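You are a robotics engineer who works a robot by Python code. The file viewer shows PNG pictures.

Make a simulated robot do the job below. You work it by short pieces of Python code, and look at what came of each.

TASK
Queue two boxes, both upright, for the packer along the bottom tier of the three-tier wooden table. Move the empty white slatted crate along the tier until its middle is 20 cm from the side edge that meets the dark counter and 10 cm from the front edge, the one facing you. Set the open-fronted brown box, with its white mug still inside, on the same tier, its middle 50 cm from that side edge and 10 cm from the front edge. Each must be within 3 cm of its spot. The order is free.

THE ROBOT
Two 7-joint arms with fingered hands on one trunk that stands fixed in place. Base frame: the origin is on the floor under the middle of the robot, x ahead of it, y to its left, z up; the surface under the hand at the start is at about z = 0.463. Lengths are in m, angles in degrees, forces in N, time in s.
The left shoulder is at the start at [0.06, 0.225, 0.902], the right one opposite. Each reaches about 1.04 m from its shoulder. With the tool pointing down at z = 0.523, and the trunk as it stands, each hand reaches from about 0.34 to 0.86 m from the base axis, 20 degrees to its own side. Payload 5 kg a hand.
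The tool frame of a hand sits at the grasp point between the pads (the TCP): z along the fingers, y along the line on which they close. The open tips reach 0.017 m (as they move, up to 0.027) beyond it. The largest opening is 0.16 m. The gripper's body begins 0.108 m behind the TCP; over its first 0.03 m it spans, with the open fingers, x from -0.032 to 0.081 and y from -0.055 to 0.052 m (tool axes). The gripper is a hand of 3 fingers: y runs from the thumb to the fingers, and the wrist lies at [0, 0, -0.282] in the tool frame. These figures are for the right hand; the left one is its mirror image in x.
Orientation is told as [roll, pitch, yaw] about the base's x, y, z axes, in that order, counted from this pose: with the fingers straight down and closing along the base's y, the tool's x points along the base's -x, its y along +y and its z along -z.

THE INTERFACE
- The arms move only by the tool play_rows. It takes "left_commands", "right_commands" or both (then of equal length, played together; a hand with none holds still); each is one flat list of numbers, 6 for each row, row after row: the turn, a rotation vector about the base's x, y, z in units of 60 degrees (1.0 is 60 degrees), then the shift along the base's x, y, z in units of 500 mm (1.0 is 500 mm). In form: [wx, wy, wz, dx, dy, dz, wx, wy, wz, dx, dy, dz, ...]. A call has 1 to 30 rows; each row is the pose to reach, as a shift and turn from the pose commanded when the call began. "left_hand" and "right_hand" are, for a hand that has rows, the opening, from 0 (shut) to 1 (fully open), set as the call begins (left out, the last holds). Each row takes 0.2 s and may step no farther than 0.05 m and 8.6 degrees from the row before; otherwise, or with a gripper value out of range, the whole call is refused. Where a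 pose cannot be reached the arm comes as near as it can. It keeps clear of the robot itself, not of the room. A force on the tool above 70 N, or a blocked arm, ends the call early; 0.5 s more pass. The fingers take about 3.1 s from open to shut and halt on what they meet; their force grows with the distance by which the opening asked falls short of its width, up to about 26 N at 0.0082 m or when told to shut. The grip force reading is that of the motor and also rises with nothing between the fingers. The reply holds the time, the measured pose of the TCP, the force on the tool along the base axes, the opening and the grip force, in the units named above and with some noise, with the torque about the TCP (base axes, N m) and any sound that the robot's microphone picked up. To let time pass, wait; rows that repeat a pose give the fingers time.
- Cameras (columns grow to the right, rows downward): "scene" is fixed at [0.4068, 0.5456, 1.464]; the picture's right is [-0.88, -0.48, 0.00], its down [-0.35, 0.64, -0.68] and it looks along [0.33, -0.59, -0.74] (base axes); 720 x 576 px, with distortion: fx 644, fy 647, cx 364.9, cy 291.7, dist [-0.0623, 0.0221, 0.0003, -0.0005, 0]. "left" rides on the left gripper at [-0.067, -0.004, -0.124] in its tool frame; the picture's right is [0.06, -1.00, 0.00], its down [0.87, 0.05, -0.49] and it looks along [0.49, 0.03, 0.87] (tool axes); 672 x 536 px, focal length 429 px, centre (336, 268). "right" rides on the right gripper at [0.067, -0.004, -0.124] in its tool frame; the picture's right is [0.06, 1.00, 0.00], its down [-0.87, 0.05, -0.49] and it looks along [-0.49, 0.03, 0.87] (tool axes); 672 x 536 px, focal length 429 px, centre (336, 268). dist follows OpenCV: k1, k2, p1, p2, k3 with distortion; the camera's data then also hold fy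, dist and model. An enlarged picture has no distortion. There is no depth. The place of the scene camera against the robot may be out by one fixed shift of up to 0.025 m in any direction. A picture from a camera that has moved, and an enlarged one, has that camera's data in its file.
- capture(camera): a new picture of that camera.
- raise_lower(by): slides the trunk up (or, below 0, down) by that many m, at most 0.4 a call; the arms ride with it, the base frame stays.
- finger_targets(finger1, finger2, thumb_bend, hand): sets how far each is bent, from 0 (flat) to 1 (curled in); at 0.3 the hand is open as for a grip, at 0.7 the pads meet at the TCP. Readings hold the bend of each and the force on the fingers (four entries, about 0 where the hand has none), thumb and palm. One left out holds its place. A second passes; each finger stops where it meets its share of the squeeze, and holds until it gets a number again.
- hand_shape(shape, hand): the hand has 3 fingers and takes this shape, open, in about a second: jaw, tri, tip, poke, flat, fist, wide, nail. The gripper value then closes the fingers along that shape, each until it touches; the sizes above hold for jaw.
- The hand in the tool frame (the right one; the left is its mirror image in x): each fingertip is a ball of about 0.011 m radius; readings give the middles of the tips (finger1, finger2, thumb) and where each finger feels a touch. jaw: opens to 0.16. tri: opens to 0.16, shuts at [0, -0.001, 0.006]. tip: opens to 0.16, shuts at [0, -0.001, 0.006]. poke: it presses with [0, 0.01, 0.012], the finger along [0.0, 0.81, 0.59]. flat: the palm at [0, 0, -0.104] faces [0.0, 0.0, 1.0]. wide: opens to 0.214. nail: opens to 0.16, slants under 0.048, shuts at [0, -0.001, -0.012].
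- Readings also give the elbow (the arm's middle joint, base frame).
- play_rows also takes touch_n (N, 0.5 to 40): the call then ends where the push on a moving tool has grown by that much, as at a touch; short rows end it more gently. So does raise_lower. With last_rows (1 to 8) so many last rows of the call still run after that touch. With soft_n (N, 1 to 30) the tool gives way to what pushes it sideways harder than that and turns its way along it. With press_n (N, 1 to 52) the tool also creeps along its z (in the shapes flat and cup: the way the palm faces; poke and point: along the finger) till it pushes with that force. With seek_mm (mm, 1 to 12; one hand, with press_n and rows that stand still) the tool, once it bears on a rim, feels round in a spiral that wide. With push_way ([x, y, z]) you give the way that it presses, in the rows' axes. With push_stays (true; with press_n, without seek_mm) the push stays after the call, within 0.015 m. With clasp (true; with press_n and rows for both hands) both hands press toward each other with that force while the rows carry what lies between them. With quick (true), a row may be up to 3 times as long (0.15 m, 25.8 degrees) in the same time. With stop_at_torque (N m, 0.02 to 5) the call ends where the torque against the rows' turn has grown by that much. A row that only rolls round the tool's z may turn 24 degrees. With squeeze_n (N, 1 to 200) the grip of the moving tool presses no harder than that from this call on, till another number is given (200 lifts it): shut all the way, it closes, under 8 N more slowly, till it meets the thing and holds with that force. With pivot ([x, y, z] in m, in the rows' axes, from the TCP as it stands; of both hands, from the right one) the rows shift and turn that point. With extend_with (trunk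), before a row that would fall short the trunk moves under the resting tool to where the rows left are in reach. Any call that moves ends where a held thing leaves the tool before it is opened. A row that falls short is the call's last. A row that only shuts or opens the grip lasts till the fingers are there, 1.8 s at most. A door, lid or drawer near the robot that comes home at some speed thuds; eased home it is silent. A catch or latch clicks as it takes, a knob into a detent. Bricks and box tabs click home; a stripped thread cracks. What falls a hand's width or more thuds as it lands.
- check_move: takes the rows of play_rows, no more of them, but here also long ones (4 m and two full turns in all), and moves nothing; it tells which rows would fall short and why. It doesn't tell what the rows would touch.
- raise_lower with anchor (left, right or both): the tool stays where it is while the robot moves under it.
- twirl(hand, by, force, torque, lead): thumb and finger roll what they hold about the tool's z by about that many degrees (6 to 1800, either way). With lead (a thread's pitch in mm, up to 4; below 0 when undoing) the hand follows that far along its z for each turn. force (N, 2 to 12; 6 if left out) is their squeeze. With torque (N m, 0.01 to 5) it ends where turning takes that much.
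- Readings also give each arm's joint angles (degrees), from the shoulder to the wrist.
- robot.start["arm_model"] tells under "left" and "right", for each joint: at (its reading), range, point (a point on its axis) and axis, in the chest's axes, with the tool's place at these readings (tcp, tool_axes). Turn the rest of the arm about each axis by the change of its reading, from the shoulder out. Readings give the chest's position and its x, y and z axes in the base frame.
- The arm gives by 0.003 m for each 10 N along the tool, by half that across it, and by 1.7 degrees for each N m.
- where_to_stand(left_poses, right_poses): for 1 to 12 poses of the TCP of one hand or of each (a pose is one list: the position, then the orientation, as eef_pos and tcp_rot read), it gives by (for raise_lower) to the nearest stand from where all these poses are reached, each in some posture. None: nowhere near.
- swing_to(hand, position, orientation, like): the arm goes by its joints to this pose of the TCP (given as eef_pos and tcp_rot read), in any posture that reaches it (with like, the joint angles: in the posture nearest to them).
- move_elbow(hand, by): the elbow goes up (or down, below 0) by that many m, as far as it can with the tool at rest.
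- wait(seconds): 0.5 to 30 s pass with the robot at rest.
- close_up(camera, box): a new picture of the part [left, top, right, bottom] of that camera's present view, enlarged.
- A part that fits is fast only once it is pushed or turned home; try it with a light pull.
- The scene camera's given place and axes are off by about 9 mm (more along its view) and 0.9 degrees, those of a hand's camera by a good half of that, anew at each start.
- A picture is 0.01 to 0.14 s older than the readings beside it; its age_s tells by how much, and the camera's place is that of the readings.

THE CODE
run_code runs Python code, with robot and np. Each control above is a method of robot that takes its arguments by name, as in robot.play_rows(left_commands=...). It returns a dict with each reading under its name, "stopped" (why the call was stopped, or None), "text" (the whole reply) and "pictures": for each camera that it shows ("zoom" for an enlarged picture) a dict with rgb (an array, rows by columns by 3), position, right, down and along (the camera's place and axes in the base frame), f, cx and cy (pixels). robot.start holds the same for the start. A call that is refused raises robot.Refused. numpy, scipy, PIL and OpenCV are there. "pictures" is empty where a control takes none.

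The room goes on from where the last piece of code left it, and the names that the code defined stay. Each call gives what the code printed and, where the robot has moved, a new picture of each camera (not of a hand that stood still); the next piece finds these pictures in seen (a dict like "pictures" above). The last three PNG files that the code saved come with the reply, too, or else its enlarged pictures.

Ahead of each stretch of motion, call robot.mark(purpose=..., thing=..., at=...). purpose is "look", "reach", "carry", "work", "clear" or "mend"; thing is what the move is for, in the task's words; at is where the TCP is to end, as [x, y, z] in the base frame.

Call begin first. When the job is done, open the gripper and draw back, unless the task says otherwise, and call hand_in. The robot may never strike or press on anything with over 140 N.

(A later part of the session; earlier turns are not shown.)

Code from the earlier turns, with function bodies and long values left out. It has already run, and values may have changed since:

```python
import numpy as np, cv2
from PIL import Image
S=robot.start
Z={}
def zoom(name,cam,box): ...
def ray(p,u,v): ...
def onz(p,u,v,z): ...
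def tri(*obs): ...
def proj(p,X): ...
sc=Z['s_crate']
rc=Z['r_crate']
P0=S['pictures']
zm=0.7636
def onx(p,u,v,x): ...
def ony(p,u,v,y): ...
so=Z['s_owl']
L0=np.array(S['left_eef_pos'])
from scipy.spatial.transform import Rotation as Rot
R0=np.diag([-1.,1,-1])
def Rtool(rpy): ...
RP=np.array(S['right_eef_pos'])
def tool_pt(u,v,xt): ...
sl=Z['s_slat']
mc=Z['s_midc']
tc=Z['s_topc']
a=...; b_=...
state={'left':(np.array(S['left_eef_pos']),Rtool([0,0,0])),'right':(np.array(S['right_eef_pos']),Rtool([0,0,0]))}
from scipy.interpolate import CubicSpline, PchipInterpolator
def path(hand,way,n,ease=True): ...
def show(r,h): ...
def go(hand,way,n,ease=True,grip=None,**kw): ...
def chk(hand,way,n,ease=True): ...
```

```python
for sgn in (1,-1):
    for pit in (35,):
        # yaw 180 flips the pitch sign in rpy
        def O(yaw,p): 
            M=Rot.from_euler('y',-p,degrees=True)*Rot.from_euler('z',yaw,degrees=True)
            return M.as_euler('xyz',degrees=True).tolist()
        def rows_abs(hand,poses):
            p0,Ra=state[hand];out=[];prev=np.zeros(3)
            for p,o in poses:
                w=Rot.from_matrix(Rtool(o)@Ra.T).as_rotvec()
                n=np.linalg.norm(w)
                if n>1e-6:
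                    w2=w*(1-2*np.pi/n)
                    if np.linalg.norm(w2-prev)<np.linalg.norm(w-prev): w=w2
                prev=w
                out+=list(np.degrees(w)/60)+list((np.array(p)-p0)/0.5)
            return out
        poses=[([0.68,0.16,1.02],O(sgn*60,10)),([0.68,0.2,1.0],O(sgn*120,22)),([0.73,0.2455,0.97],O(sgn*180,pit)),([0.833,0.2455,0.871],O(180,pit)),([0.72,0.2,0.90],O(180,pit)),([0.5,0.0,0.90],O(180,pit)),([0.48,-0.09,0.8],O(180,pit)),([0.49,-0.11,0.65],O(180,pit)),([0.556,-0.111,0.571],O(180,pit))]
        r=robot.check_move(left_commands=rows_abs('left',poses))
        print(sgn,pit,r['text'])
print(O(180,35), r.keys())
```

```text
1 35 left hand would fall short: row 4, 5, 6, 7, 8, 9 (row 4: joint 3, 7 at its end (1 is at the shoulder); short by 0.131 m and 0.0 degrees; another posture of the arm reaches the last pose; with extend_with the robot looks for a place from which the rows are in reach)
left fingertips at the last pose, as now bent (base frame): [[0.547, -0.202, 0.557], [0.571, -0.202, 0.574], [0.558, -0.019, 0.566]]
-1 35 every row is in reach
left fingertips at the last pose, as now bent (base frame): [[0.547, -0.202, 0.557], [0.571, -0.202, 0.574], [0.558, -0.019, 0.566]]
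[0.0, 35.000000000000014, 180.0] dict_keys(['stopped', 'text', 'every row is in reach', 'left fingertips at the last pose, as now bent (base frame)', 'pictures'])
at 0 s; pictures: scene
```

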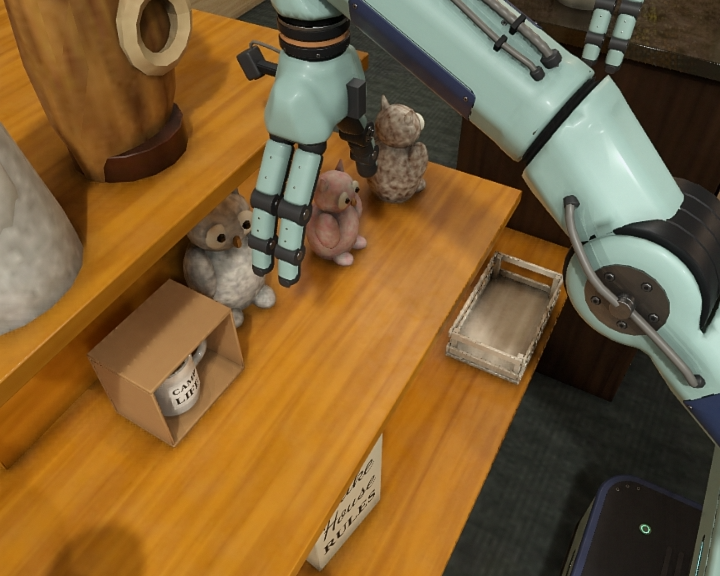

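```python
scn=Z['s_counter']
for z in (0.85,0.9,0.95): print(z,onz(scn,510,127,z),onz(scn,720,172,z))
robot.mark(purpose='reach',thing='white slatted crate',at=[0.56,-0.2005,0.526])
r=go('right',[([0.492,-0.25,0.81],[0,-13,0]),([0.532,-0.2005,0.61],[0,-18,0])],17,grip=0.4)
```

```text
0.85 [ 0.5114 -0.8273  0.85  ] [ 0.3506 -0.8301  0.85  ]
0.9 [ 0.5029 -0.7155  0.9   ] [ 0.3552 -0.7181  0.9   ]
0.95 [ 0.4943 -0.6037  0.95  ] [ 0.3598 -0.6061  0.95  ]
(0.037, 1.86)
clock: 4.0
left_eef_pos: [0.6912, 0.124, 1.0283]
left_tcp_rot: [0.1, 0.0, 0.0]
left_ft_force: [-0.8, -0.1, -0.1]
left_torque: [-0.01, 0.03, 0.01]
left_width: 0.1597
left_grasp_force: 0.2
left_shape: jaw
left_bend: [0.3, 0.3, 0.3]
left_finger forces: [0.1, 0.0, 0.0, 0.0, 0.0, 0.0]
left_fingertips: [[-0.0146, 0.0913, 0.0058], [0.0144, 0.0906, 0.0062], [0.0006, -0.0917, 0.0052]]
left_joint angles: [-25.0, 54.7, -27.4, 18.9, -57.5, 147.5, 38.8]
left_elbow: [0.3835, 0.173, 1.1369]
right_eef_pos: [0.5324, -0.1999, 0.6111]
right_tcp_rot: [0.2, -17.7, -0.3]
right_ft_force: [0.3, -0.1, -0.6]
right_torque: [0.03, 0.03, 0.02]
right_width: 0.0639
right_grasp_force: 0.1
right_shape: jaw
right_bend: [0.54, 0.54, 0.54]
right_finger forces: [0.0, 0.0, 0.0, 0.1, 0.0, 0.0]
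right_fingertips: [[0.0152, 0.0414, 0.0063], [-0.0147, 0.0423, 0.0057], [-0.0002, -0.044, 0.0042]]
right_joint angles: [-11.6, 35.9, -10.8, 130.7, -108.3, 16.3, 9.1]
right_elbow: [0.3215, -0.2842, 1.2023]
right joints allow a turn about the tool's z of: [240.0, -240.0]
trunk travel left (down, up): [-0.29, 0.3]
chest position: [-0.0001, 0.0006, 0.9013]
chest axes: [[1.0, 0.0, -0.0001], [0.0, 1.0, 0.0], [0.0001, 0.0, 1.0]]
at 4 s; pictures: scene, right
```

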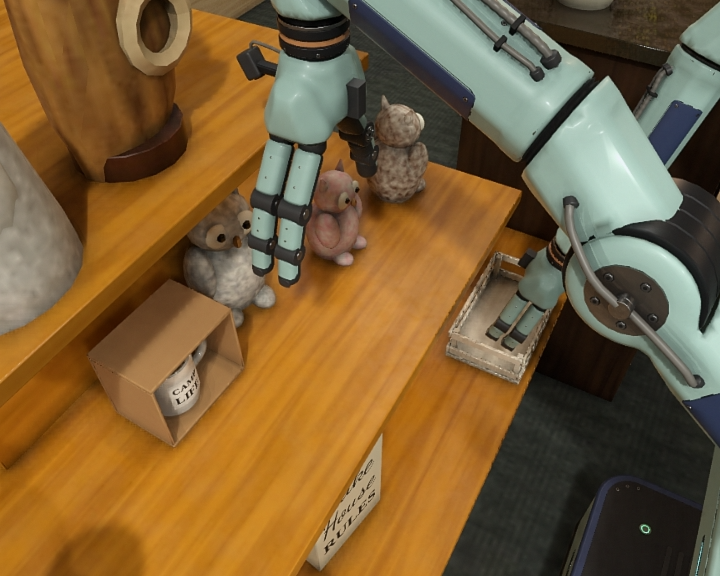

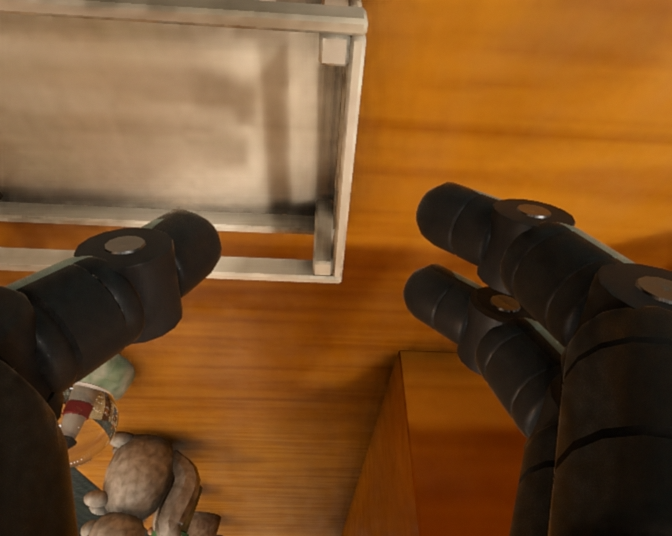

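```python
R1=seen['right']
print(tri((R1,341,283),(rc,592,359)),tri((R1,341,283),(rc,592,359),(sc,169,402)))
print(tri((R1,367,10),(rc,629,143)),tri((R1,367,10),(rc,629,143),(sc,366,478)))
print([onz(R1,u,v,.528) for u,v in [(341,283),(367,10),(355,150),(343,150),(0,270)]])
print('riser',onz(R1,400,351,.463))
chk('right',[([0.559,-0.2,0.526],[0,-18,0]),([0.565,-0.29,0.526],[0,-18,0]),([0.535,-0.29,0.62],[0,-18,0]),([0.45,-0.40,0.80],[0,-10,0])],20)
```

```text
(array([ 0.629 , -0.1952,  0.5362]), [0.0028, 0.0028]) (array([ 0.6327, -0.1938,  0.5308]), [0.003, 0.0038, 0.0016])
(array([ 0.4841, -0.193 ,  0.5178]), [0.0014, 0.0014]) (array([ 0.4842, -0.1951,  0.5293]), [0.0034, 0.0024, 0.0041])
[array([ 0.6399, -0.192 ,  0.528 ]), array([ 0.4821, -0.1925,  0.528 ]), array([ 0.5421, -0.1917,  0.528 ]), array([ 0.5425, -0.1974,  0.528 ]), array([ 0.6433, -0.4093,  0.528 ])]
riser [ 0.821  -0.1176  0.463 ]
(0.0449, 1.47) every row is in reach
right fingertips at the last pose, as now bent (base frame): [[0.437, -0.357, 0.792], [0.466, -0.357, 0.797], [0.451, -0.443, 0.797]]
at 4 s; pictures: scene
```

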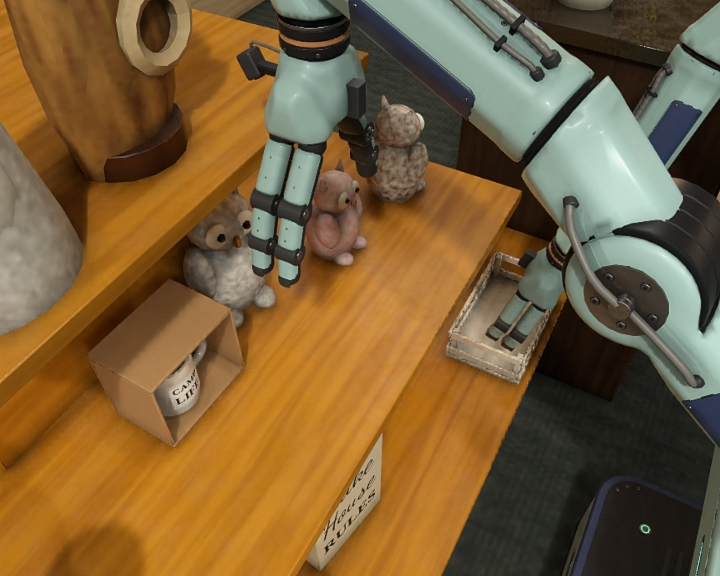

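```python
from PIL import ImageDraw
def overlay(p,r,h,name,extra=()):
    im=Image.fromarray(p['rgb']).convert('RGB').resize((p['rgb'].shape[1]*2,p['rgb'].shape[0]*2),Image.LANCZOS);d=ImageDraw.Draw(im)
    T=np.array(r[f'{h}_eef_pos']);Rm=Rtool(r[f'{h}_tcp_rot'])
    for t in r[f'{h}_fingertips']:
        X=T+Rm@np.array(t);u=proj(p,X);rad=p['f']*0.011/((X-p['position'])@p['along'])
        print(u,rad);d.ellipse([2*(u[0]-rad),2*(u[1]-rad),2*(u[0]+rad),2*(u[1]+rad)],outline=(0,255,0))
    for X in extra:
        u=2*proj(p,X);d.ellipse([u[0]-3,u[1]-3,u[0]+3,u[1]+3],outline=(255,0,0))
    im.save(name+'.png')
overlay(R1,r,'right','o1')
overlay(P0['right'],S,'right','o0')
print(R1['position'])
```

```text
[465.1687 217.3742] 33.42317660741392
[450.5866 294.6448] 30.365251693116093
[205.9723 247.4065] 32.73455559194801
[606.2993 225.5643] 33.186745518212625
[577.159  300.5089] 30.133553781803844
[ 55.2574 235.6102] 33.30455876722416
[ 0.4303 -0.2045  0.7093]
at 4 s; pictures: o1.png, o0.png
```

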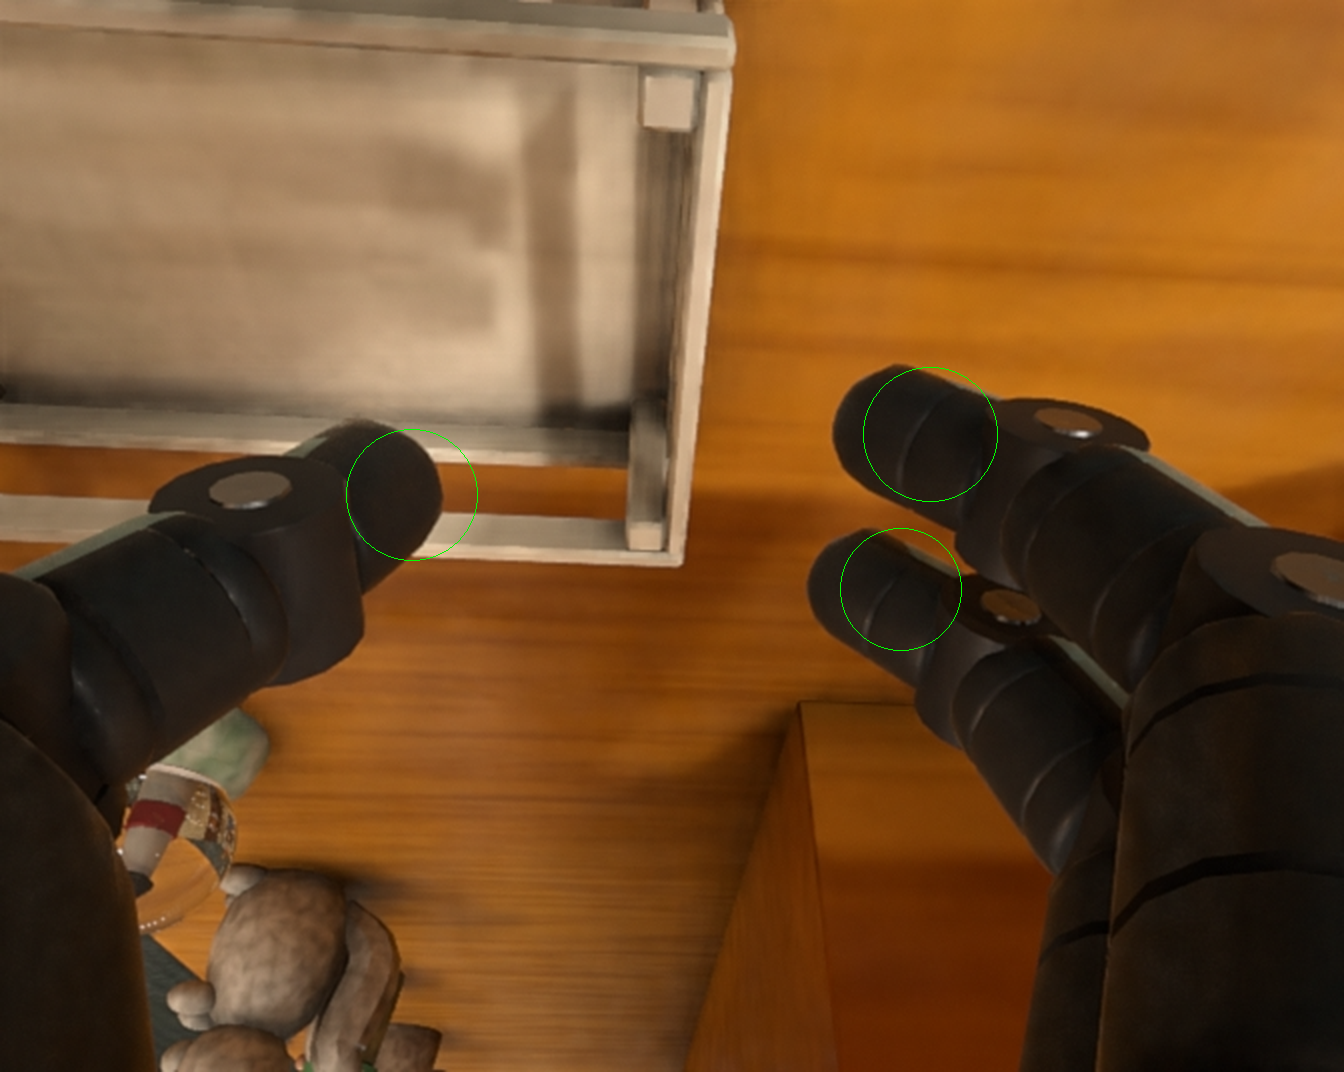

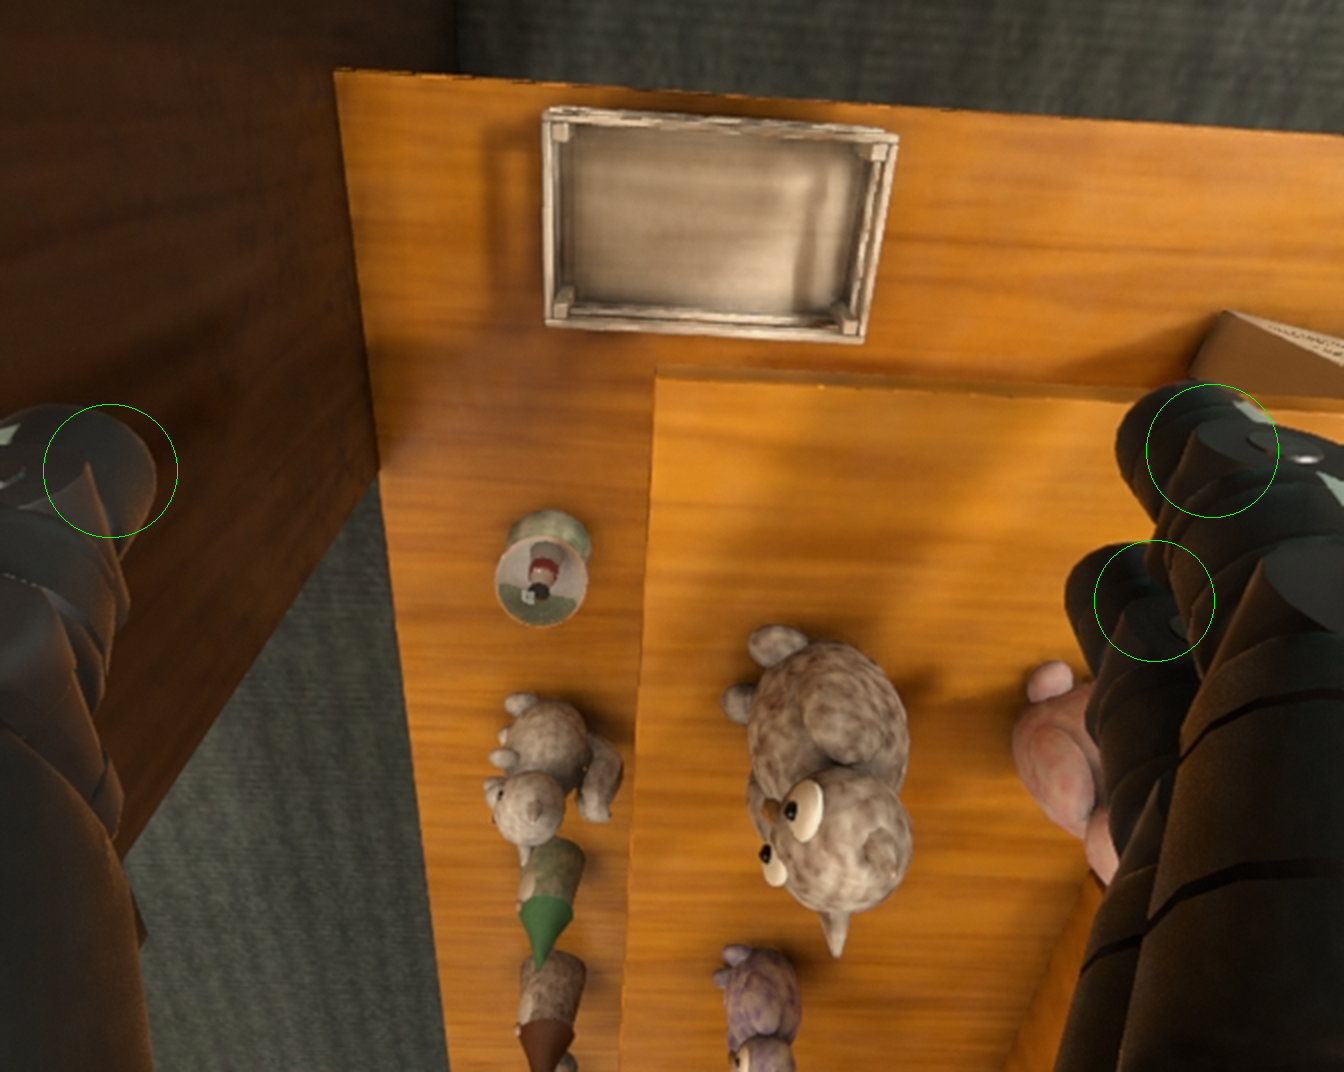

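```python
print(tri((R1,367,22),(rc,629,144)))
for z in (0.528,0.533,0.538):
    a,b_=onz(R1,367,22,z),onz(R1,341,283,z);c,d=onz(rc,629,144,z),onz(rc,592,359,z)
    print(z,a,b_,np.linalg.norm(a-b_),c,d,np.linalg.norm(c-d))
zoom('r1_a','right',[280,0,420,112]);zoom('r1_b','right',[270,180,410,292])
```

```text
(array([ 0.4847, -0.1941,  0.5274]), [0.0026, 0.0026])
0.528 [ 0.4862 -0.1921  0.528 ] [ 0.6399 -0.192   0.528 ] 0.15369163519196616 [ 0.4832 -0.1965  0.528 ] [ 0.6306 -0.196   0.528 ] 0.14743662223882886
0.533 [ 0.4847 -0.1924  0.533 ] [ 0.6341 -0.1923  0.533 ] 0.14945303521425063 [ 0.4828 -0.1977  0.533 ] [ 0.6292 -0.1972  0.533 ] 0.14632890907399929
0.538 [ 0.4831 -0.1928  0.538 ] [ 0.6284 -0.1927  0.538 ] 0.14521443523653496 [ 0.4825 -0.199   0.538 ] [ 0.6277 -0.1985  0.538 ] 0.14522119590916963
r1_a {'position': array([ 0.4303, -0.2045,  0.7093]), 'right': array([-0.0568,  0.9983, -0.0147]), 'down': array([0.6778, 0.0494, 0.7337]), 'along': array([ 0.733 ,  0.0317, -0.6794]), 'f': 2051.2, 'cx': 269.0, 'cy': 1282.6, 'age_s': 0.082, 'rgb': (536, 672, 3)}
r1_b {'position': array([ 0.4303, -0.2045,  0.7093]), 'right': array([-0.0568,  0.9983, -0.0147]), 'down': array([0.6778, 0.0494, 0.7337]), 'along': array([ 0.733 ,  0.0317, -0.6794]), 'f': 2051.2, 'cx': 316.9, 'cy': 421.1, 'age_s': 0.082, 'rgb': (536, 672, 3)}
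at 4 s; pictures: r1_a.png, r1_b.png
```

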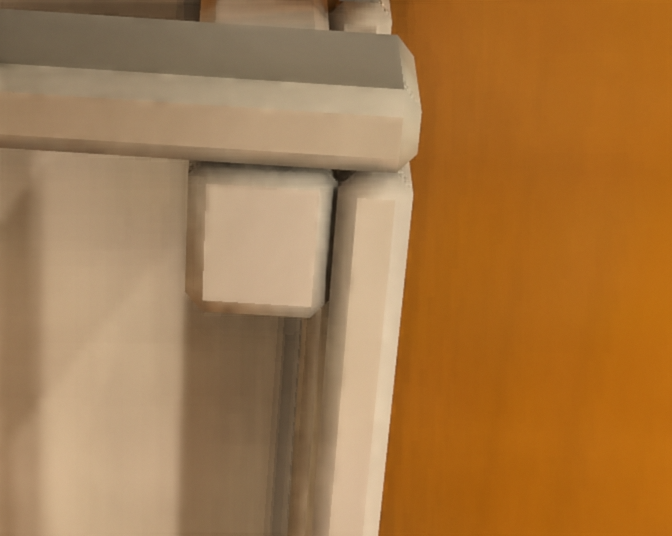

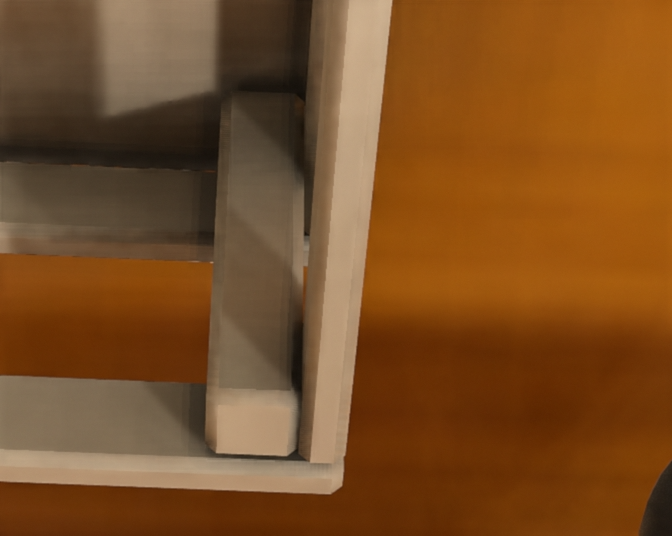

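```python
robot.mark(purpose='reach',thing='white slatted crate',at=[0.556,-0.191,0.529])
r=go('right',[([0.556,-0.191,0.529],[0,-18,0])],6,grip=0.3)
r=robot.play_rows(right_commands=[0]*6*2,right_hand=0.0,squeeze_n=16)
print(r['text'])
```

```text
(0.018, 0.0)
clock: 5.7
left_eef_pos: [0.6901, 0.1245, 1.0287]
left_tcp_rot: [0.1, -0.1, 0.0]
left_ft_force: [-0.6, 0.3, -0.1]
left_torque: [0.02, -0.02, -0.01]
left_width: 0.1597
left_grasp_force: 0.2
left_shape: jaw
left_bend: [0.3, 0.3, 0.3]
left_finger forces: [0.0, 0.0, 0.0, 0.0, 0.1, 0.1]
left_fingertips: [[-0.0146, 0.0913, 0.0058], [0.0144, 0.0906, 0.0062], [0.0006, -0.0917, 0.0052]]
left_joint angles: [-24.9, 54.7, -27.3, 19.0, -57.3, 147.3, 39.0]
left_elbow: [0.3835, 0.173, 1.1369]
right_eef_pos: [0.5533, -0.1915, 0.543]
right_tcp_rot: [-1.8, -18.3, -0.3]
right_ft_force: [-10.1, -2.8, 40.0]
right_torque: [-1.33, 0.12, -0.39]
right_width: 0.0496
right_grasp_force: 0.0
right_shape: jaw
right_bend: [0.58, 0.58, 0.57]
right_finger forces: [0.0, 0.1, 0.1, 0.1, 40.9, 0.0]
right_fingertips: [[0.0151, 0.0338, 0.0066], [-0.015, 0.0337, 0.007], [-0.0001, -0.0317, 0.0017]]
right_touch: [-, -, [0.003, -0.0307, 0.0112]]
right_joint angles: [-4.0, 47.3, -3.3, 125.1, -125.0, 25.4, 20.3]
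right_elbow: [0.3801, -0.2898, 1.1355]
right joints allow a turn about the tool's z of: [230.0, -240.0]
trunk travel left (down, up): [-0.29, 0.3]
chest position: [-0.0022, -0.0, 0.9022]
chest axes: [[1.0, -0.0008, 0.0021], [0.0008, 1.0, -0.0006], [-0.0021, 0.0006, 1.0]]
clock: 8.4
left_eef_pos: [0.6882, 0.1245, 1.0292]
left_tcp_rot: [0.1, 0.0, 0.0]
left_ft_force: [0.4, 0.6, -0.1]
left_mean force: [0.11, 0.15, 0.1]
left_torque: [-0.01, 0.01, 0.0]
left_width: 0.1597
left_grasp_force: 0.1
left_shape: jaw
left_bend: [0.3, 0.3, 0.3]
left_finger forces: [0.0, 0.0, 0.0, 0.0, 0.1, 0.0]
left_fingertips: [[-0.0146, 0.0913, 0.0058], [0.0144, 0.0906, 0.0062], [0.0006, -0.0917, 0.0052]]
left_joint angles: [-25.1, 54.4, -27.3, 19.5, -57.2, 147.0, 39.2]
left_elbow: [0.3812, 0.1728, 1.141]
right_eef_pos: [0.5559, -0.1945, 0.5429]
right_tcp_rot: [-2.0, -18.7, -0.2]
right_ft_force: [-5.3, -11.0, 36.7]
right_mean force: [-9.52, -6.45, 39.42]
right_torque: [-1.07, 0.04, -0.17]
right_width: 0.0207
right_grasp_force: 16.0
right_shape: jaw
right_bend: [0.74, 0.75, 0.59]
right_finger forces: [1.3, 0.0, 0.0, 0.0, 39.9, 0.0]
right_fingertips: [[0.015, -0.0007, 0.0017], [-0.0149, -0.0022, 0.0006], [0.0001, -0.0261, 0.0003]]
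right_touch: [[0.0155, -0.0092, 0.0042], -, [0.0041, -0.0267, 0.0101]]
right_joint angles: [-4.6, 47.4, -4.5, 125.1, -126.9, 25.0, 22.3]
right_elbow: [0.383, -0.288, 1.1399]
right joints allow a turn about the tool's z of: [230.0, -240.0]
trunk travel left (down, up): [-0.29, 0.3]
chest position: [-0.0013, -0.0008, 0.9011]
chest axes: [[1.0, -0.0007, 0.0017], [0.0007, 1.0, -0.0003], [-0.0017, 0.0003, 1.0]]
at 8 s; pictures: scene, right
```

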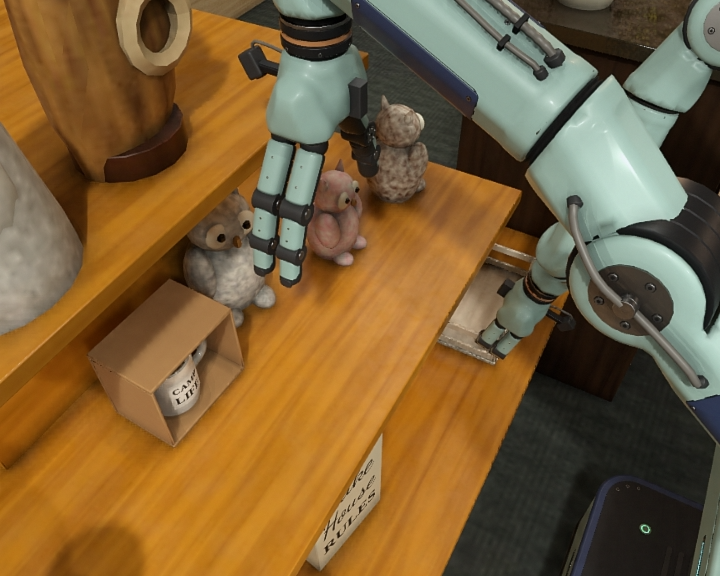

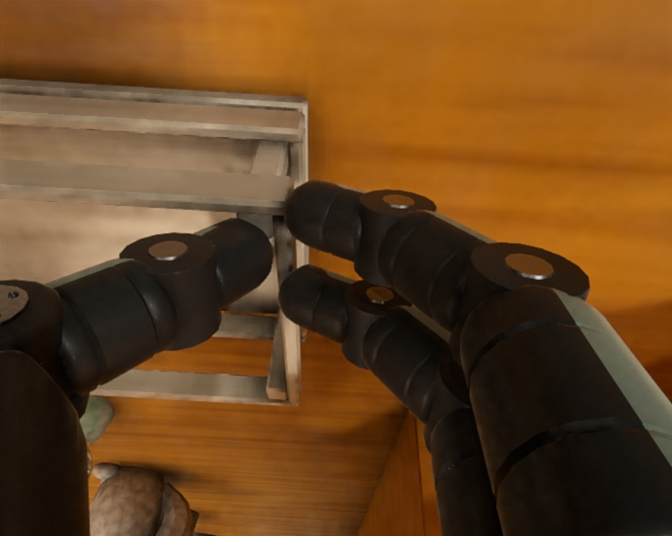

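```python
R2=seen['right'];r2=r
for z in (0.533,):
    print([onz(R2,u,v,z) for u,v in [(298,404),(100,397),(290,207),(0,197)]])
print([onz(R2,u,v,.466) for u,v in [(308,98),(0,78)]])
zoom('s_crate2','scene',[420,220,600,380])
```

```text
[array([ 0.6904, -0.2124,  0.533 ]), array([ 0.7006, -0.3317,  0.533 ]), array([ 0.5423, -0.2119,  0.533 ]), array([ 0.5468, -0.3087,  0.533 ])]
[array([ 0.5389, -0.2127,  0.466 ]), array([ 0.5395, -0.3438,  0.466 ])]
s_crate2 {'position': array([0.4068, 0.5456, 1.464 ]), 'right': array([-0.8771, -0.4803,  0.    ]), 'down': array([-0.3531,  0.6447, -0.678 ]), 'along': array([ 0.3256, -0.5947, -0.7351]), 'f': 2318.5, 'cx': -166.7, 'cy': 259.2, 'age_s': 0.096, 'rgb': (579, 720, 3)}
at 8 s; pictures: s_crate2.png
```

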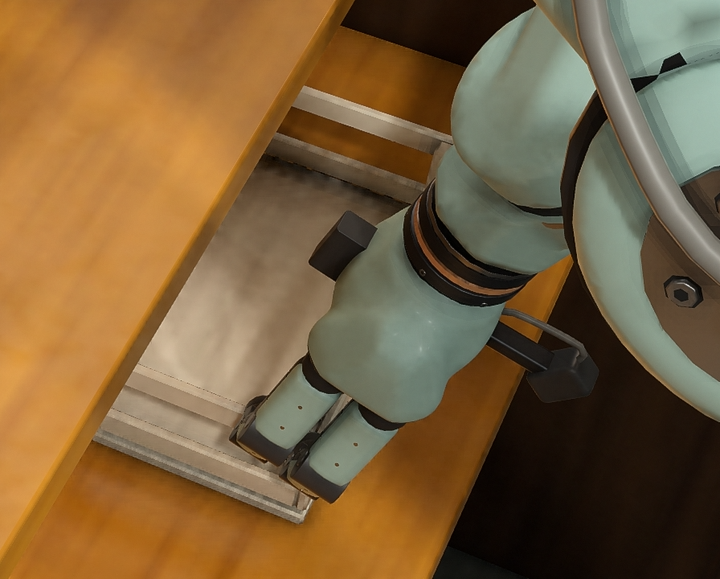

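```python
robot.mark(purpose='mend',thing='white slatted crate',at=[0.588,-0.210,0.563])
chk('right',[([0.552,-0.192,0.560],[0,-18,0]),([0.588,-0.210,0.563],[0,-26,0]),([0.604,-0.210,0.529],[0,-26,0]),([0.555,-0.282,0.529],[0,-26,0])],12)
r=go('right',[([0.554,-0.192,0.560],[0,-19,0]),([0.588,-0.210,0.563],[0,-26,0])],6,ease=False,grip=0.35)
```

```text
(0.0278, 4.66) every row is in reach
right fingertips at the last pose, as now bent (base frame): [[0.543, -0.281, 0.521], [0.569, -0.283, 0.535], [0.555, -0.307, 0.53]]
(0.0169, 2.83)
clock: 10.0
left_eef_pos: [0.6904, 0.1232, 1.0279]
left_tcp_rot: [0.1, 0.0, 0.0]
left_ft_force: [-0.7, 0.3, 0.4]
left_torque: [0.03, 0.0, 0.03]
left_width: 0.1597
left_grasp_force: 0.2
left_shape: jaw
left_bend: [0.3, 0.3, 0.3]
left_finger forces: [0.0, 0.0, 0.1, 0.1, 0.0, 0.0]
left_fingertips: [[-0.0146, 0.0913, 0.0058], [0.0144, 0.0906, 0.0062], [0.0006, -0.0917, 0.0052]]
left_joint angles: [-25.0, 54.6, -27.4, 19.0, -57.5, 147.6, 38.7]
left_elbow: [0.3824, 0.1712, 1.1395]
right_eef_pos: [0.588, -0.2098, 0.5632]
right_tcp_rot: [-0.1, -25.7, -0.2]
right_ft_force: [0.2, 0.4, -0.9]
right_torque: [-0.02, 0.03, 0.02]
right_width: 0.0546
right_grasp_force: 0.2
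right_shape: jaw
right_bend: [0.56, 0.56, 0.56]
right_finger forces: [0.0, 0.1, 0.0, 0.0, 0.1, 0.0]
right_fingertips: [[0.0151, 0.0377, 0.0071], [-0.0146, 0.0382, 0.0066], [0.0004, -0.0407, 0.0051]]
right_joint angles: [3.6, 44.8, 1.9, 125.8, -141.5, 30.0, 27.7]
right_elbow: [0.371, -0.3293, 1.1369]
right joints allow a turn about the tool's z of: [230.0, -230.0]
trunk travel left (down, up): [-0.29, 0.3]
chest position: [-0.0001, 0.0004, 0.9011]
chest axes: [[1.0, -0.0001, -0.0002], [0.0001, 1.0, 0.0001], [0.0002, -0.0001, 1.0]]
at 10 s; pictures: scene, right
```

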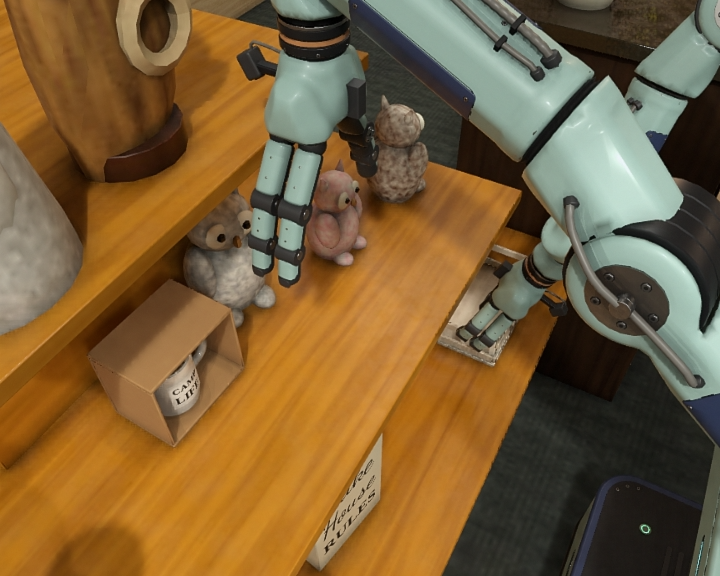

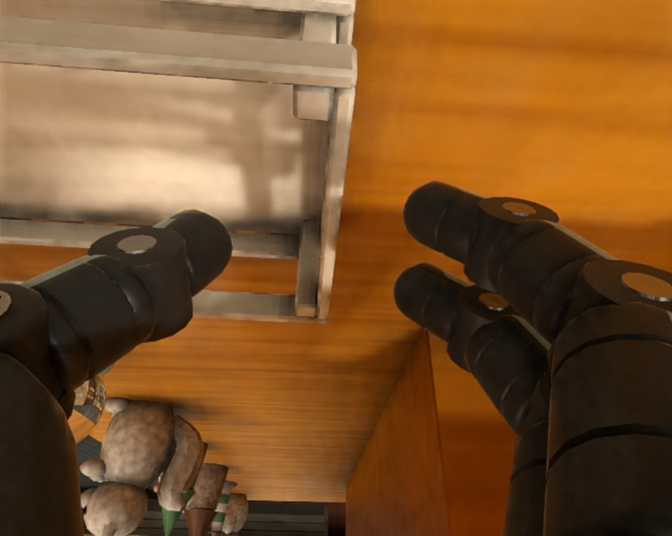

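```python
R3=seen['right']
c=[onz(R3,u,v,.533) for u,v in [(327,322),(356,72),(341,200),(331,200),(0,52)]];print(c)
ys=(c[2][1]+c[3][1])/2+0.005;print(ys)
robot.mark(purpose='reach',thing='white slatted crate',at=[0.606,float(ys),0.529])
r=go('right',[([0.606,ys,0.529],[0,-26,0])],5,ease=False,touch_n=5)
```

```text
[array([ 0.688 , -0.2098,  0.533 ]), array([ 0.5395, -0.2068,  0.533 ]), array([ 0.5902, -0.2079,  0.533 ]), array([ 0.5905, -0.2116,  0.533 ]), array([ 0.5404, -0.3044,  0.533 ])]
-0.20475941403176928
(0.0078, 0.0)
clock: 12.0
left_eef_pos: [0.6904, 0.1232, 1.0279]
left_tcp_rot: [0.1, 0.0, 0.0]
left_ft_force: [0.3, 0.5, -0.5]
left_torque: [0.0, -0.01, 0.01]
left_width: 0.1597
left_grasp_force: 0.1
left_shape: jaw
left_bend: [0.3, 0.3, 0.3]
left_finger forces: [0.0, 0.1, 0.1, 0.1, 0.0, 0.0]
left_fingertips: [[-0.0146, 0.0913, 0.0058], [0.0144, 0.0906, 0.0062], [0.0006, -0.0917, 0.0052]]
left_joint angles: [-25.0, 54.5, -27.4, 19.2, -57.3, 147.3, 38.9]
left_elbow: [0.3824, 0.1712, 1.1395]
right_eef_pos: [0.6066, -0.2042, 0.5301]
right_tcp_rot: [-0.1, -25.8, -0.1]
right_ft_force: [-0.9, -0.1, 0.6]
right_torque: [0.0, 0.0, 0.01]
right_width: 0.0546
right_grasp_force: 0.1
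right_shape: jaw
right_bend: [0.56, 0.56, 0.56]
right_finger forces: [0.0, 0.0, 0.0, 0.0, 0.0, 0.1]
right_fingertips: [[0.0151, 0.0377, 0.0071], [-0.0146, 0.0382, 0.0066], [0.0004, -0.0407, 0.0051]]
right_joint angles: [5.0, 50.6, 2.7, 121.1, -143.7, 31.4, 28.0]
right_elbow: [0.3932, -0.3282, 1.1021]
right joints allow a turn about the tool's z of: [220.0, -230.0]
trunk travel left (down, up): [-0.29, 0.3]
chest position: [-0.0001, 0.0004, 0.9011]
chest axes: [[1.0, 0.0, -0.0001], [0.0, 1.0, 0.0001], [0.0001, -0.0001, 1.0]]
at 12 s; pictures: scene, right
```

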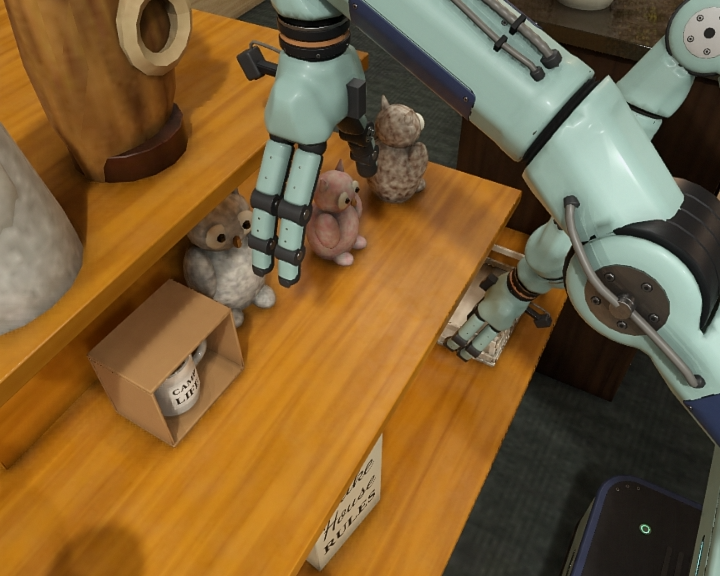

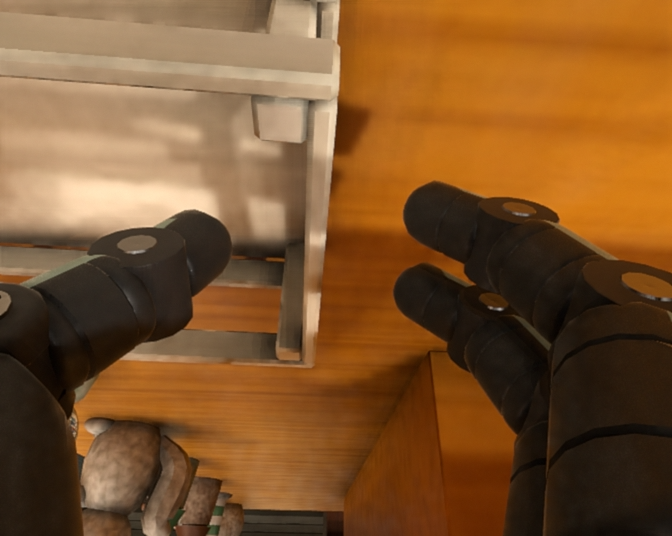

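```python
r=robot.play_rows(right_commands=[0]*6,right_hand=0.0,squeeze_n=20)
show(r,'right');print(r.get('right_touch'))
```

```text
right eef_pos [0.6064, -0.2042, 0.5297]
right tcp_rot [-0.1, -25.8, -0.1]
right ft_force [-0.9, 0.4, 0.1]
right torque [0.01, -0.03, 0.0]
right width 0.001
right grasp_force 19.7
right bend [0.7, 0.7, 0.69]
right finger forces [6.6, 5.4, 0.0, 0.0, 11.8, 0.1]
right fingertips [[0.0147, 0.0088, 0.006], [-0.0149, 0.0091, 0.0062], [0.0003, -0.0142, 0.0057]]
right joint angles [5.0, 50.6, 2.8, 121.1, -143.8, 31.4, 28.1]
right elbow [0.395, -0.3272, 1.1046]
stopped None chest [-0.0, 0.0004, 0.9011]
[[0.0147, 0.0017, 0.0054], [-0.0148, 0.0018, 0.0061], [0.0004, -0.0054, 0.0056]]
at 14 s; pictures: scene, right
```

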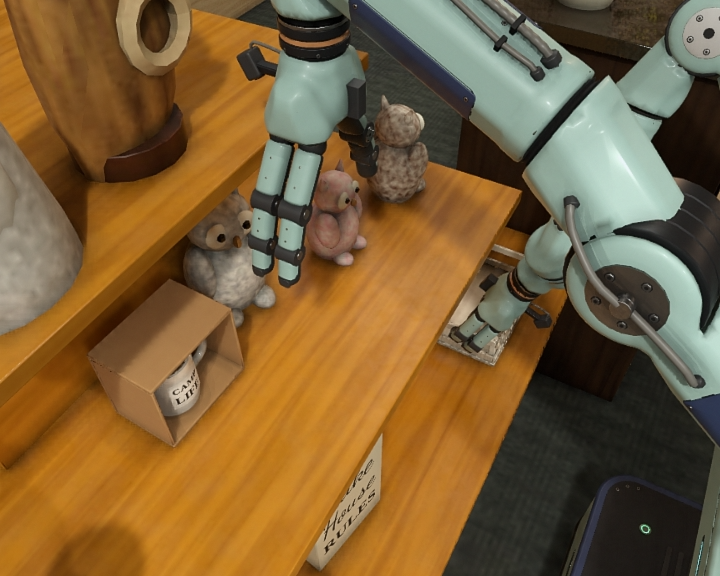

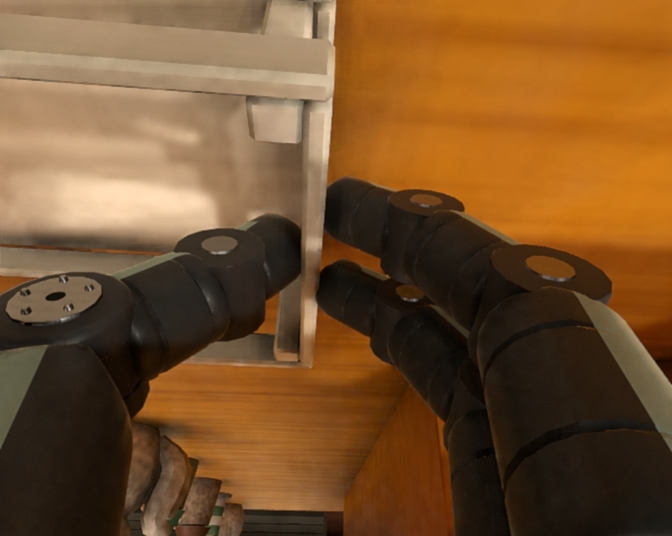

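```python
robot.mark(purpose='carry',thing='white slatted crate',at=[0.560,-0.279,0.529])
r=go('right',[([0.560,-0.279,0.529],[0,-26,0])],10,grip=0.0,squeeze_n=26)
zoom('s_crate3','scene',[430,200,610,380])
```

```text
(0.0111, 0.0)
clock: 16.6
left_eef_pos: [0.6904, 0.1233, 1.0279]
left_tcp_rot: [0.1, 0.0, 0.0]
left_ft_force: [-0.1, -0.3, -0.2]
left_torque: [0.03, -0.02, -0.02]
left_width: 0.1597
left_grasp_force: 0.0
left_shape: jaw
left_bend: [0.3, 0.3, 0.3]
left_finger forces: [0.0, 0.0, 0.0, 0.0, 0.1, 0.0]
left_fingertips: [[-0.0146, 0.0913, 0.0058], [0.0144, 0.0906, 0.0062], [0.0006, -0.0917, 0.0052]]
left_joint angles: [-24.9, 54.8, -27.6, 18.5, -57.7, 148.2, 38.3]
left_elbow: [0.3832, 0.1711, 1.1393]
right_eef_pos: [0.5612, -0.2774, 0.5295]
right_tcp_rot: [-0.1, -25.8, 0.0]
right_ft_force: [0.9, 0.8, -1.1]
right_torque: [0.02, -0.04, 0.05]
right_width: 0.0012
right_grasp_force: 25.6
right_shape: jaw
right_bend: [0.71, 0.71, 0.69]
right_finger forces: [11.6, 12.4, 0.0, 0.0, 23.7, 0.1]
right_fingertips: [[0.0147, 0.0088, 0.006], [-0.0149, 0.0091, 0.0062], [0.0003, -0.0145, 0.0043]]
right_touch: [[0.0137, 0.0005, 0.0049], [-0.0147, 0.0009, 0.0053], [0.0002, -0.0049, 0.0036]]
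right_joint angles: [19.7, 45.7, 7.3, 128.6, -155.7, 34.1, 26.9]
right_elbow: [0.3567, -0.4067, 1.1008]
right joints allow a turn about the tool's z of: [230.0, -210.0]
trunk travel left (down, up): [-0.29, 0.3]
chest position: [-0.0001, 0.0005, 0.9007]
chest axes: [[1.0, 0.0, -0.0001], [0.0, 1.0, -0.0001], [0.0001, 0.0001, 1.0]]
s_crate3 {'position': array([0.4068, 0.5456, 1.464 ]), 'right': array([-0.8771, -0.4803,  0.    ]), 'down': array([-0.3531,  0.6447, -0.678 ]), 'along': array([ 0.3256, -0.5947, -0.7351]), 'f': 2057.9, 'cx': -140.0, 'cy': 294.8, 'age_s': 0.09, 'rgb': (579, 720, 3)}
at 17 s; pictures: scene, right, s_crate3.png
```

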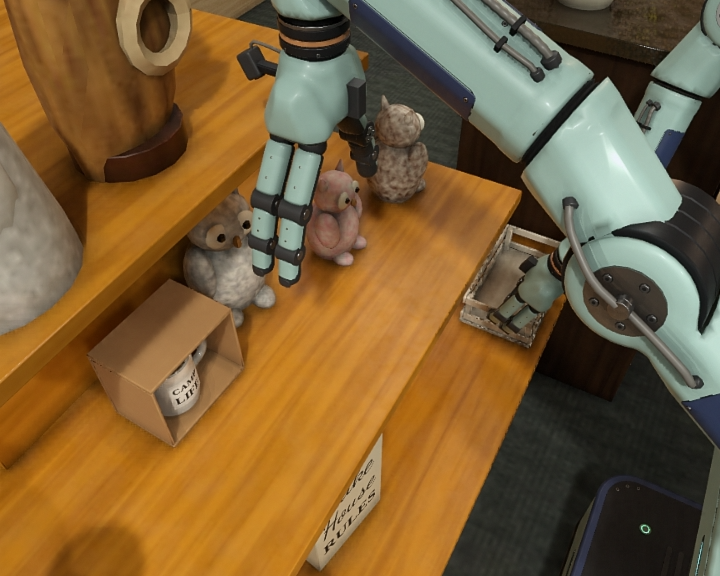

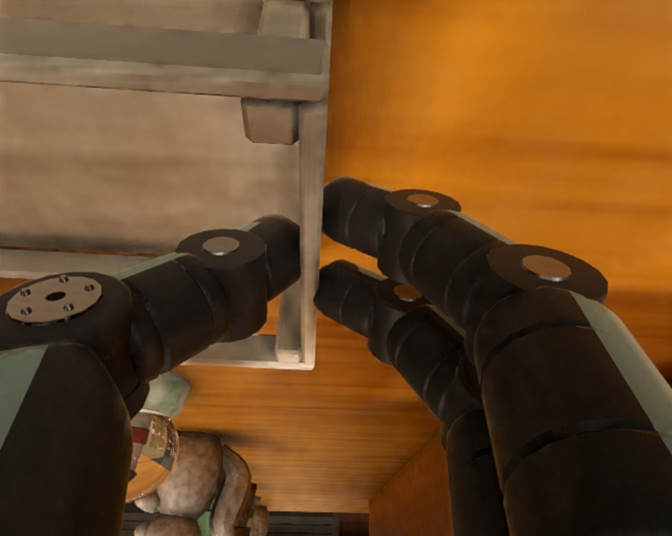

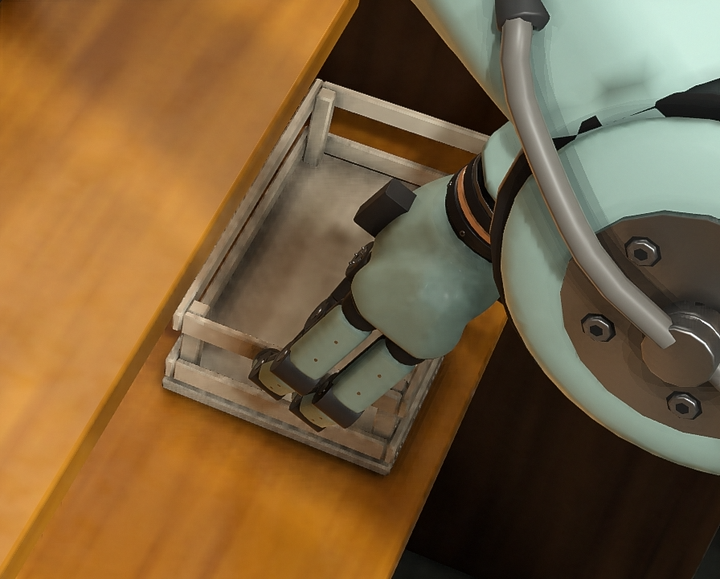

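```python
s3=Z['s_crate3']
a,b_=onz(s3,386,474,.463),onz(s3,163,386,.463);print('bottom near',a,b_)
c,d=onz(s3,318,79,.528),onz(s3,173,318,.528);print('top back',c,d)
print('front edge',onz(s3,392,578,.463),onz(s3,504,320,.463),'side',onz(s3,335,107,.463),onz(s3,470,157,.463))
e=(a+b_)/2;ax=(c-d)/np.linalg.norm(c-d);print(np.linalg.norm(c-d),ax,'middle',e+ax*np.linalg.norm(c-d)/2)
chk('right',[([0.530,-0.283,0.60],[0,-24,0]),([0.44,-0.40,0.80],[0,-12,0])],12)
chk('right',[([0.530,-0.283,0.60],[0,-24,0]),([0.44,-0.38,0.95],[0,0,0])],14)
```

```text
bottom near [ 0.4959 -0.288   0.463 ] [ 0.6433 -0.2876  0.463 ]
top back [ 0.6428 -0.5387  0.528 ] [ 0.644  -0.2867  0.528 ]
front edge [ 0.4675 -0.2158  0.463 ] [ 0.4698 -0.4469  0.463 ] side [ 0.6378 -0.591   0.463 ] [ 0.5363 -0.5868  0.463 ]
0.25195629344706477 [-0.0047 -1.     -0.    ] middle [ 0.569  -0.4137  0.463 ]
(0.0364, 1.92) every row is in reach
right fingertips at the last pose, as now bent (base frame): [[0.427, -0.39, 0.792], [0.456, -0.39, 0.798], [0.441, -0.413, 0.797]]
(0.042, 3.34) every row is in reach
right fingertips at the last pose, as now bent (base frame): [[0.426, -0.37, 0.945], [0.456, -0.37, 0.945], [0.44, -0.393, 0.947]]
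at 17 s; pictures: scene
```

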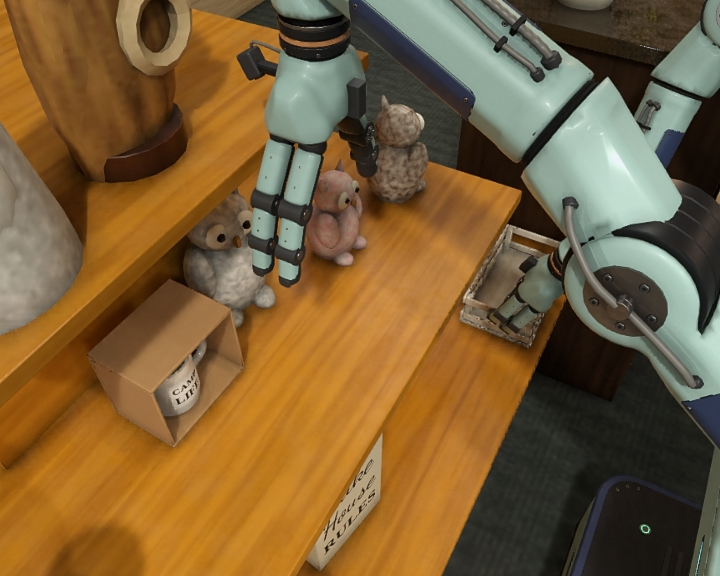

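```python
robot.mark(purpose='clear',thing='white slatted crate',at=[0.46,-0.38,0.95])
r=robot.play_rows(right_commands=[0]*6,right_hand=0.22)
show(r,'right')
r=go('right',[([0.530,-0.283,0.60],[0,-24,0]),([0.46,-0.38,0.95],[0,0,0])],16,grip=1.0)
```

```text
right eef_pos [0.5613, -0.2773, 0.5297]
right tcp_rot [-0.1, -25.8, -0.1]
right ft_force [-0.7, 0.3, -0.4]
right torque [0.02, -0.02, -0.01]
right width 0.0363
right grasp_force 0.0
right bend [0.61, 0.61, 0.61]
right finger forces [0.0, 0.0, 0.1, 0.1, 0.0, 0.0]
right fingertips [[0.0151, 0.028, 0.0059], [-0.0147, 0.028, 0.0062], [0.0, -0.0302, 0.0043]]
right joint angles [19.6, 45.7, 7.3, 128.6, -155.5, 34.2, 26.9]
right elbow [0.357, -0.4067, 1.103]
stopped None chest [-0.0001, 0.0004, 0.9007]
(0.0364, 2.94)
clock: 22.7
left_eef_pos: [0.6905, 0.1231, 1.0277]
left_tcp_rot: [0.1, 0.0, 0.0]
left_ft_force: [-0.1, 0.7, 0.5]
left_torque: [-0.01, 0.0, 0.01]
left_width: 0.1597
left_grasp_force: 0.0
left_shape: jaw
left_bend: [0.3, 0.3, 0.3]
left_finger forces: [0.0, 0.0, 0.0, 0.1, 0.0, 0.0]
left_fingertips: [[-0.0146, 0.0913, 0.0058], [0.0144, 0.0906, 0.0062], [0.0006, -0.0917, 0.0052]]
left_joint angles: [-25.1, 54.3, -27.2, 19.7, -56.9, 146.6, 39.6]
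left_elbow: [0.3831, 0.1731, 1.1389]
right_eef_pos: [0.4617, -0.3795, 0.9501]
right_tcp_rot: [0.0, 0.1, 0.2]
right_ft_force: [0.1, -0.6, -0.8]
right_torque: [-0.04, 0.03, 0.02]
right_width: 0.1599
right_grasp_force: 0.0
right_shape: jaw
right_bend: [0.3, 0.3, 0.3]
right_finger forces: [0.0, 0.0, 0.0, 0.0, 0.0, 0.0]
right_fingertips: [[0.0147, 0.0913, 0.0076], [-0.0145, 0.0907, 0.0056], [0.0006, -0.0925, 0.0047]]
right_joint angles: [5.5, 1.3, 1.0, 101.0, -47.9, 91.9, -117.4]
right_elbow: [0.1078, -0.3643, 1.2782]
right joints allow a turn about the tool's z of: [290.0, -50.0]
trunk travel left (down, up): [-0.29, 0.3]
chest position: [-0.0001, 0.0004, 0.9016]
chest axes: [[1.0, 0.0, -0.0001], [0.0, 1.0, 0.0001], [0.0001, -0.0001, 1.0]]
at 23 s; pictures: scene, right
```

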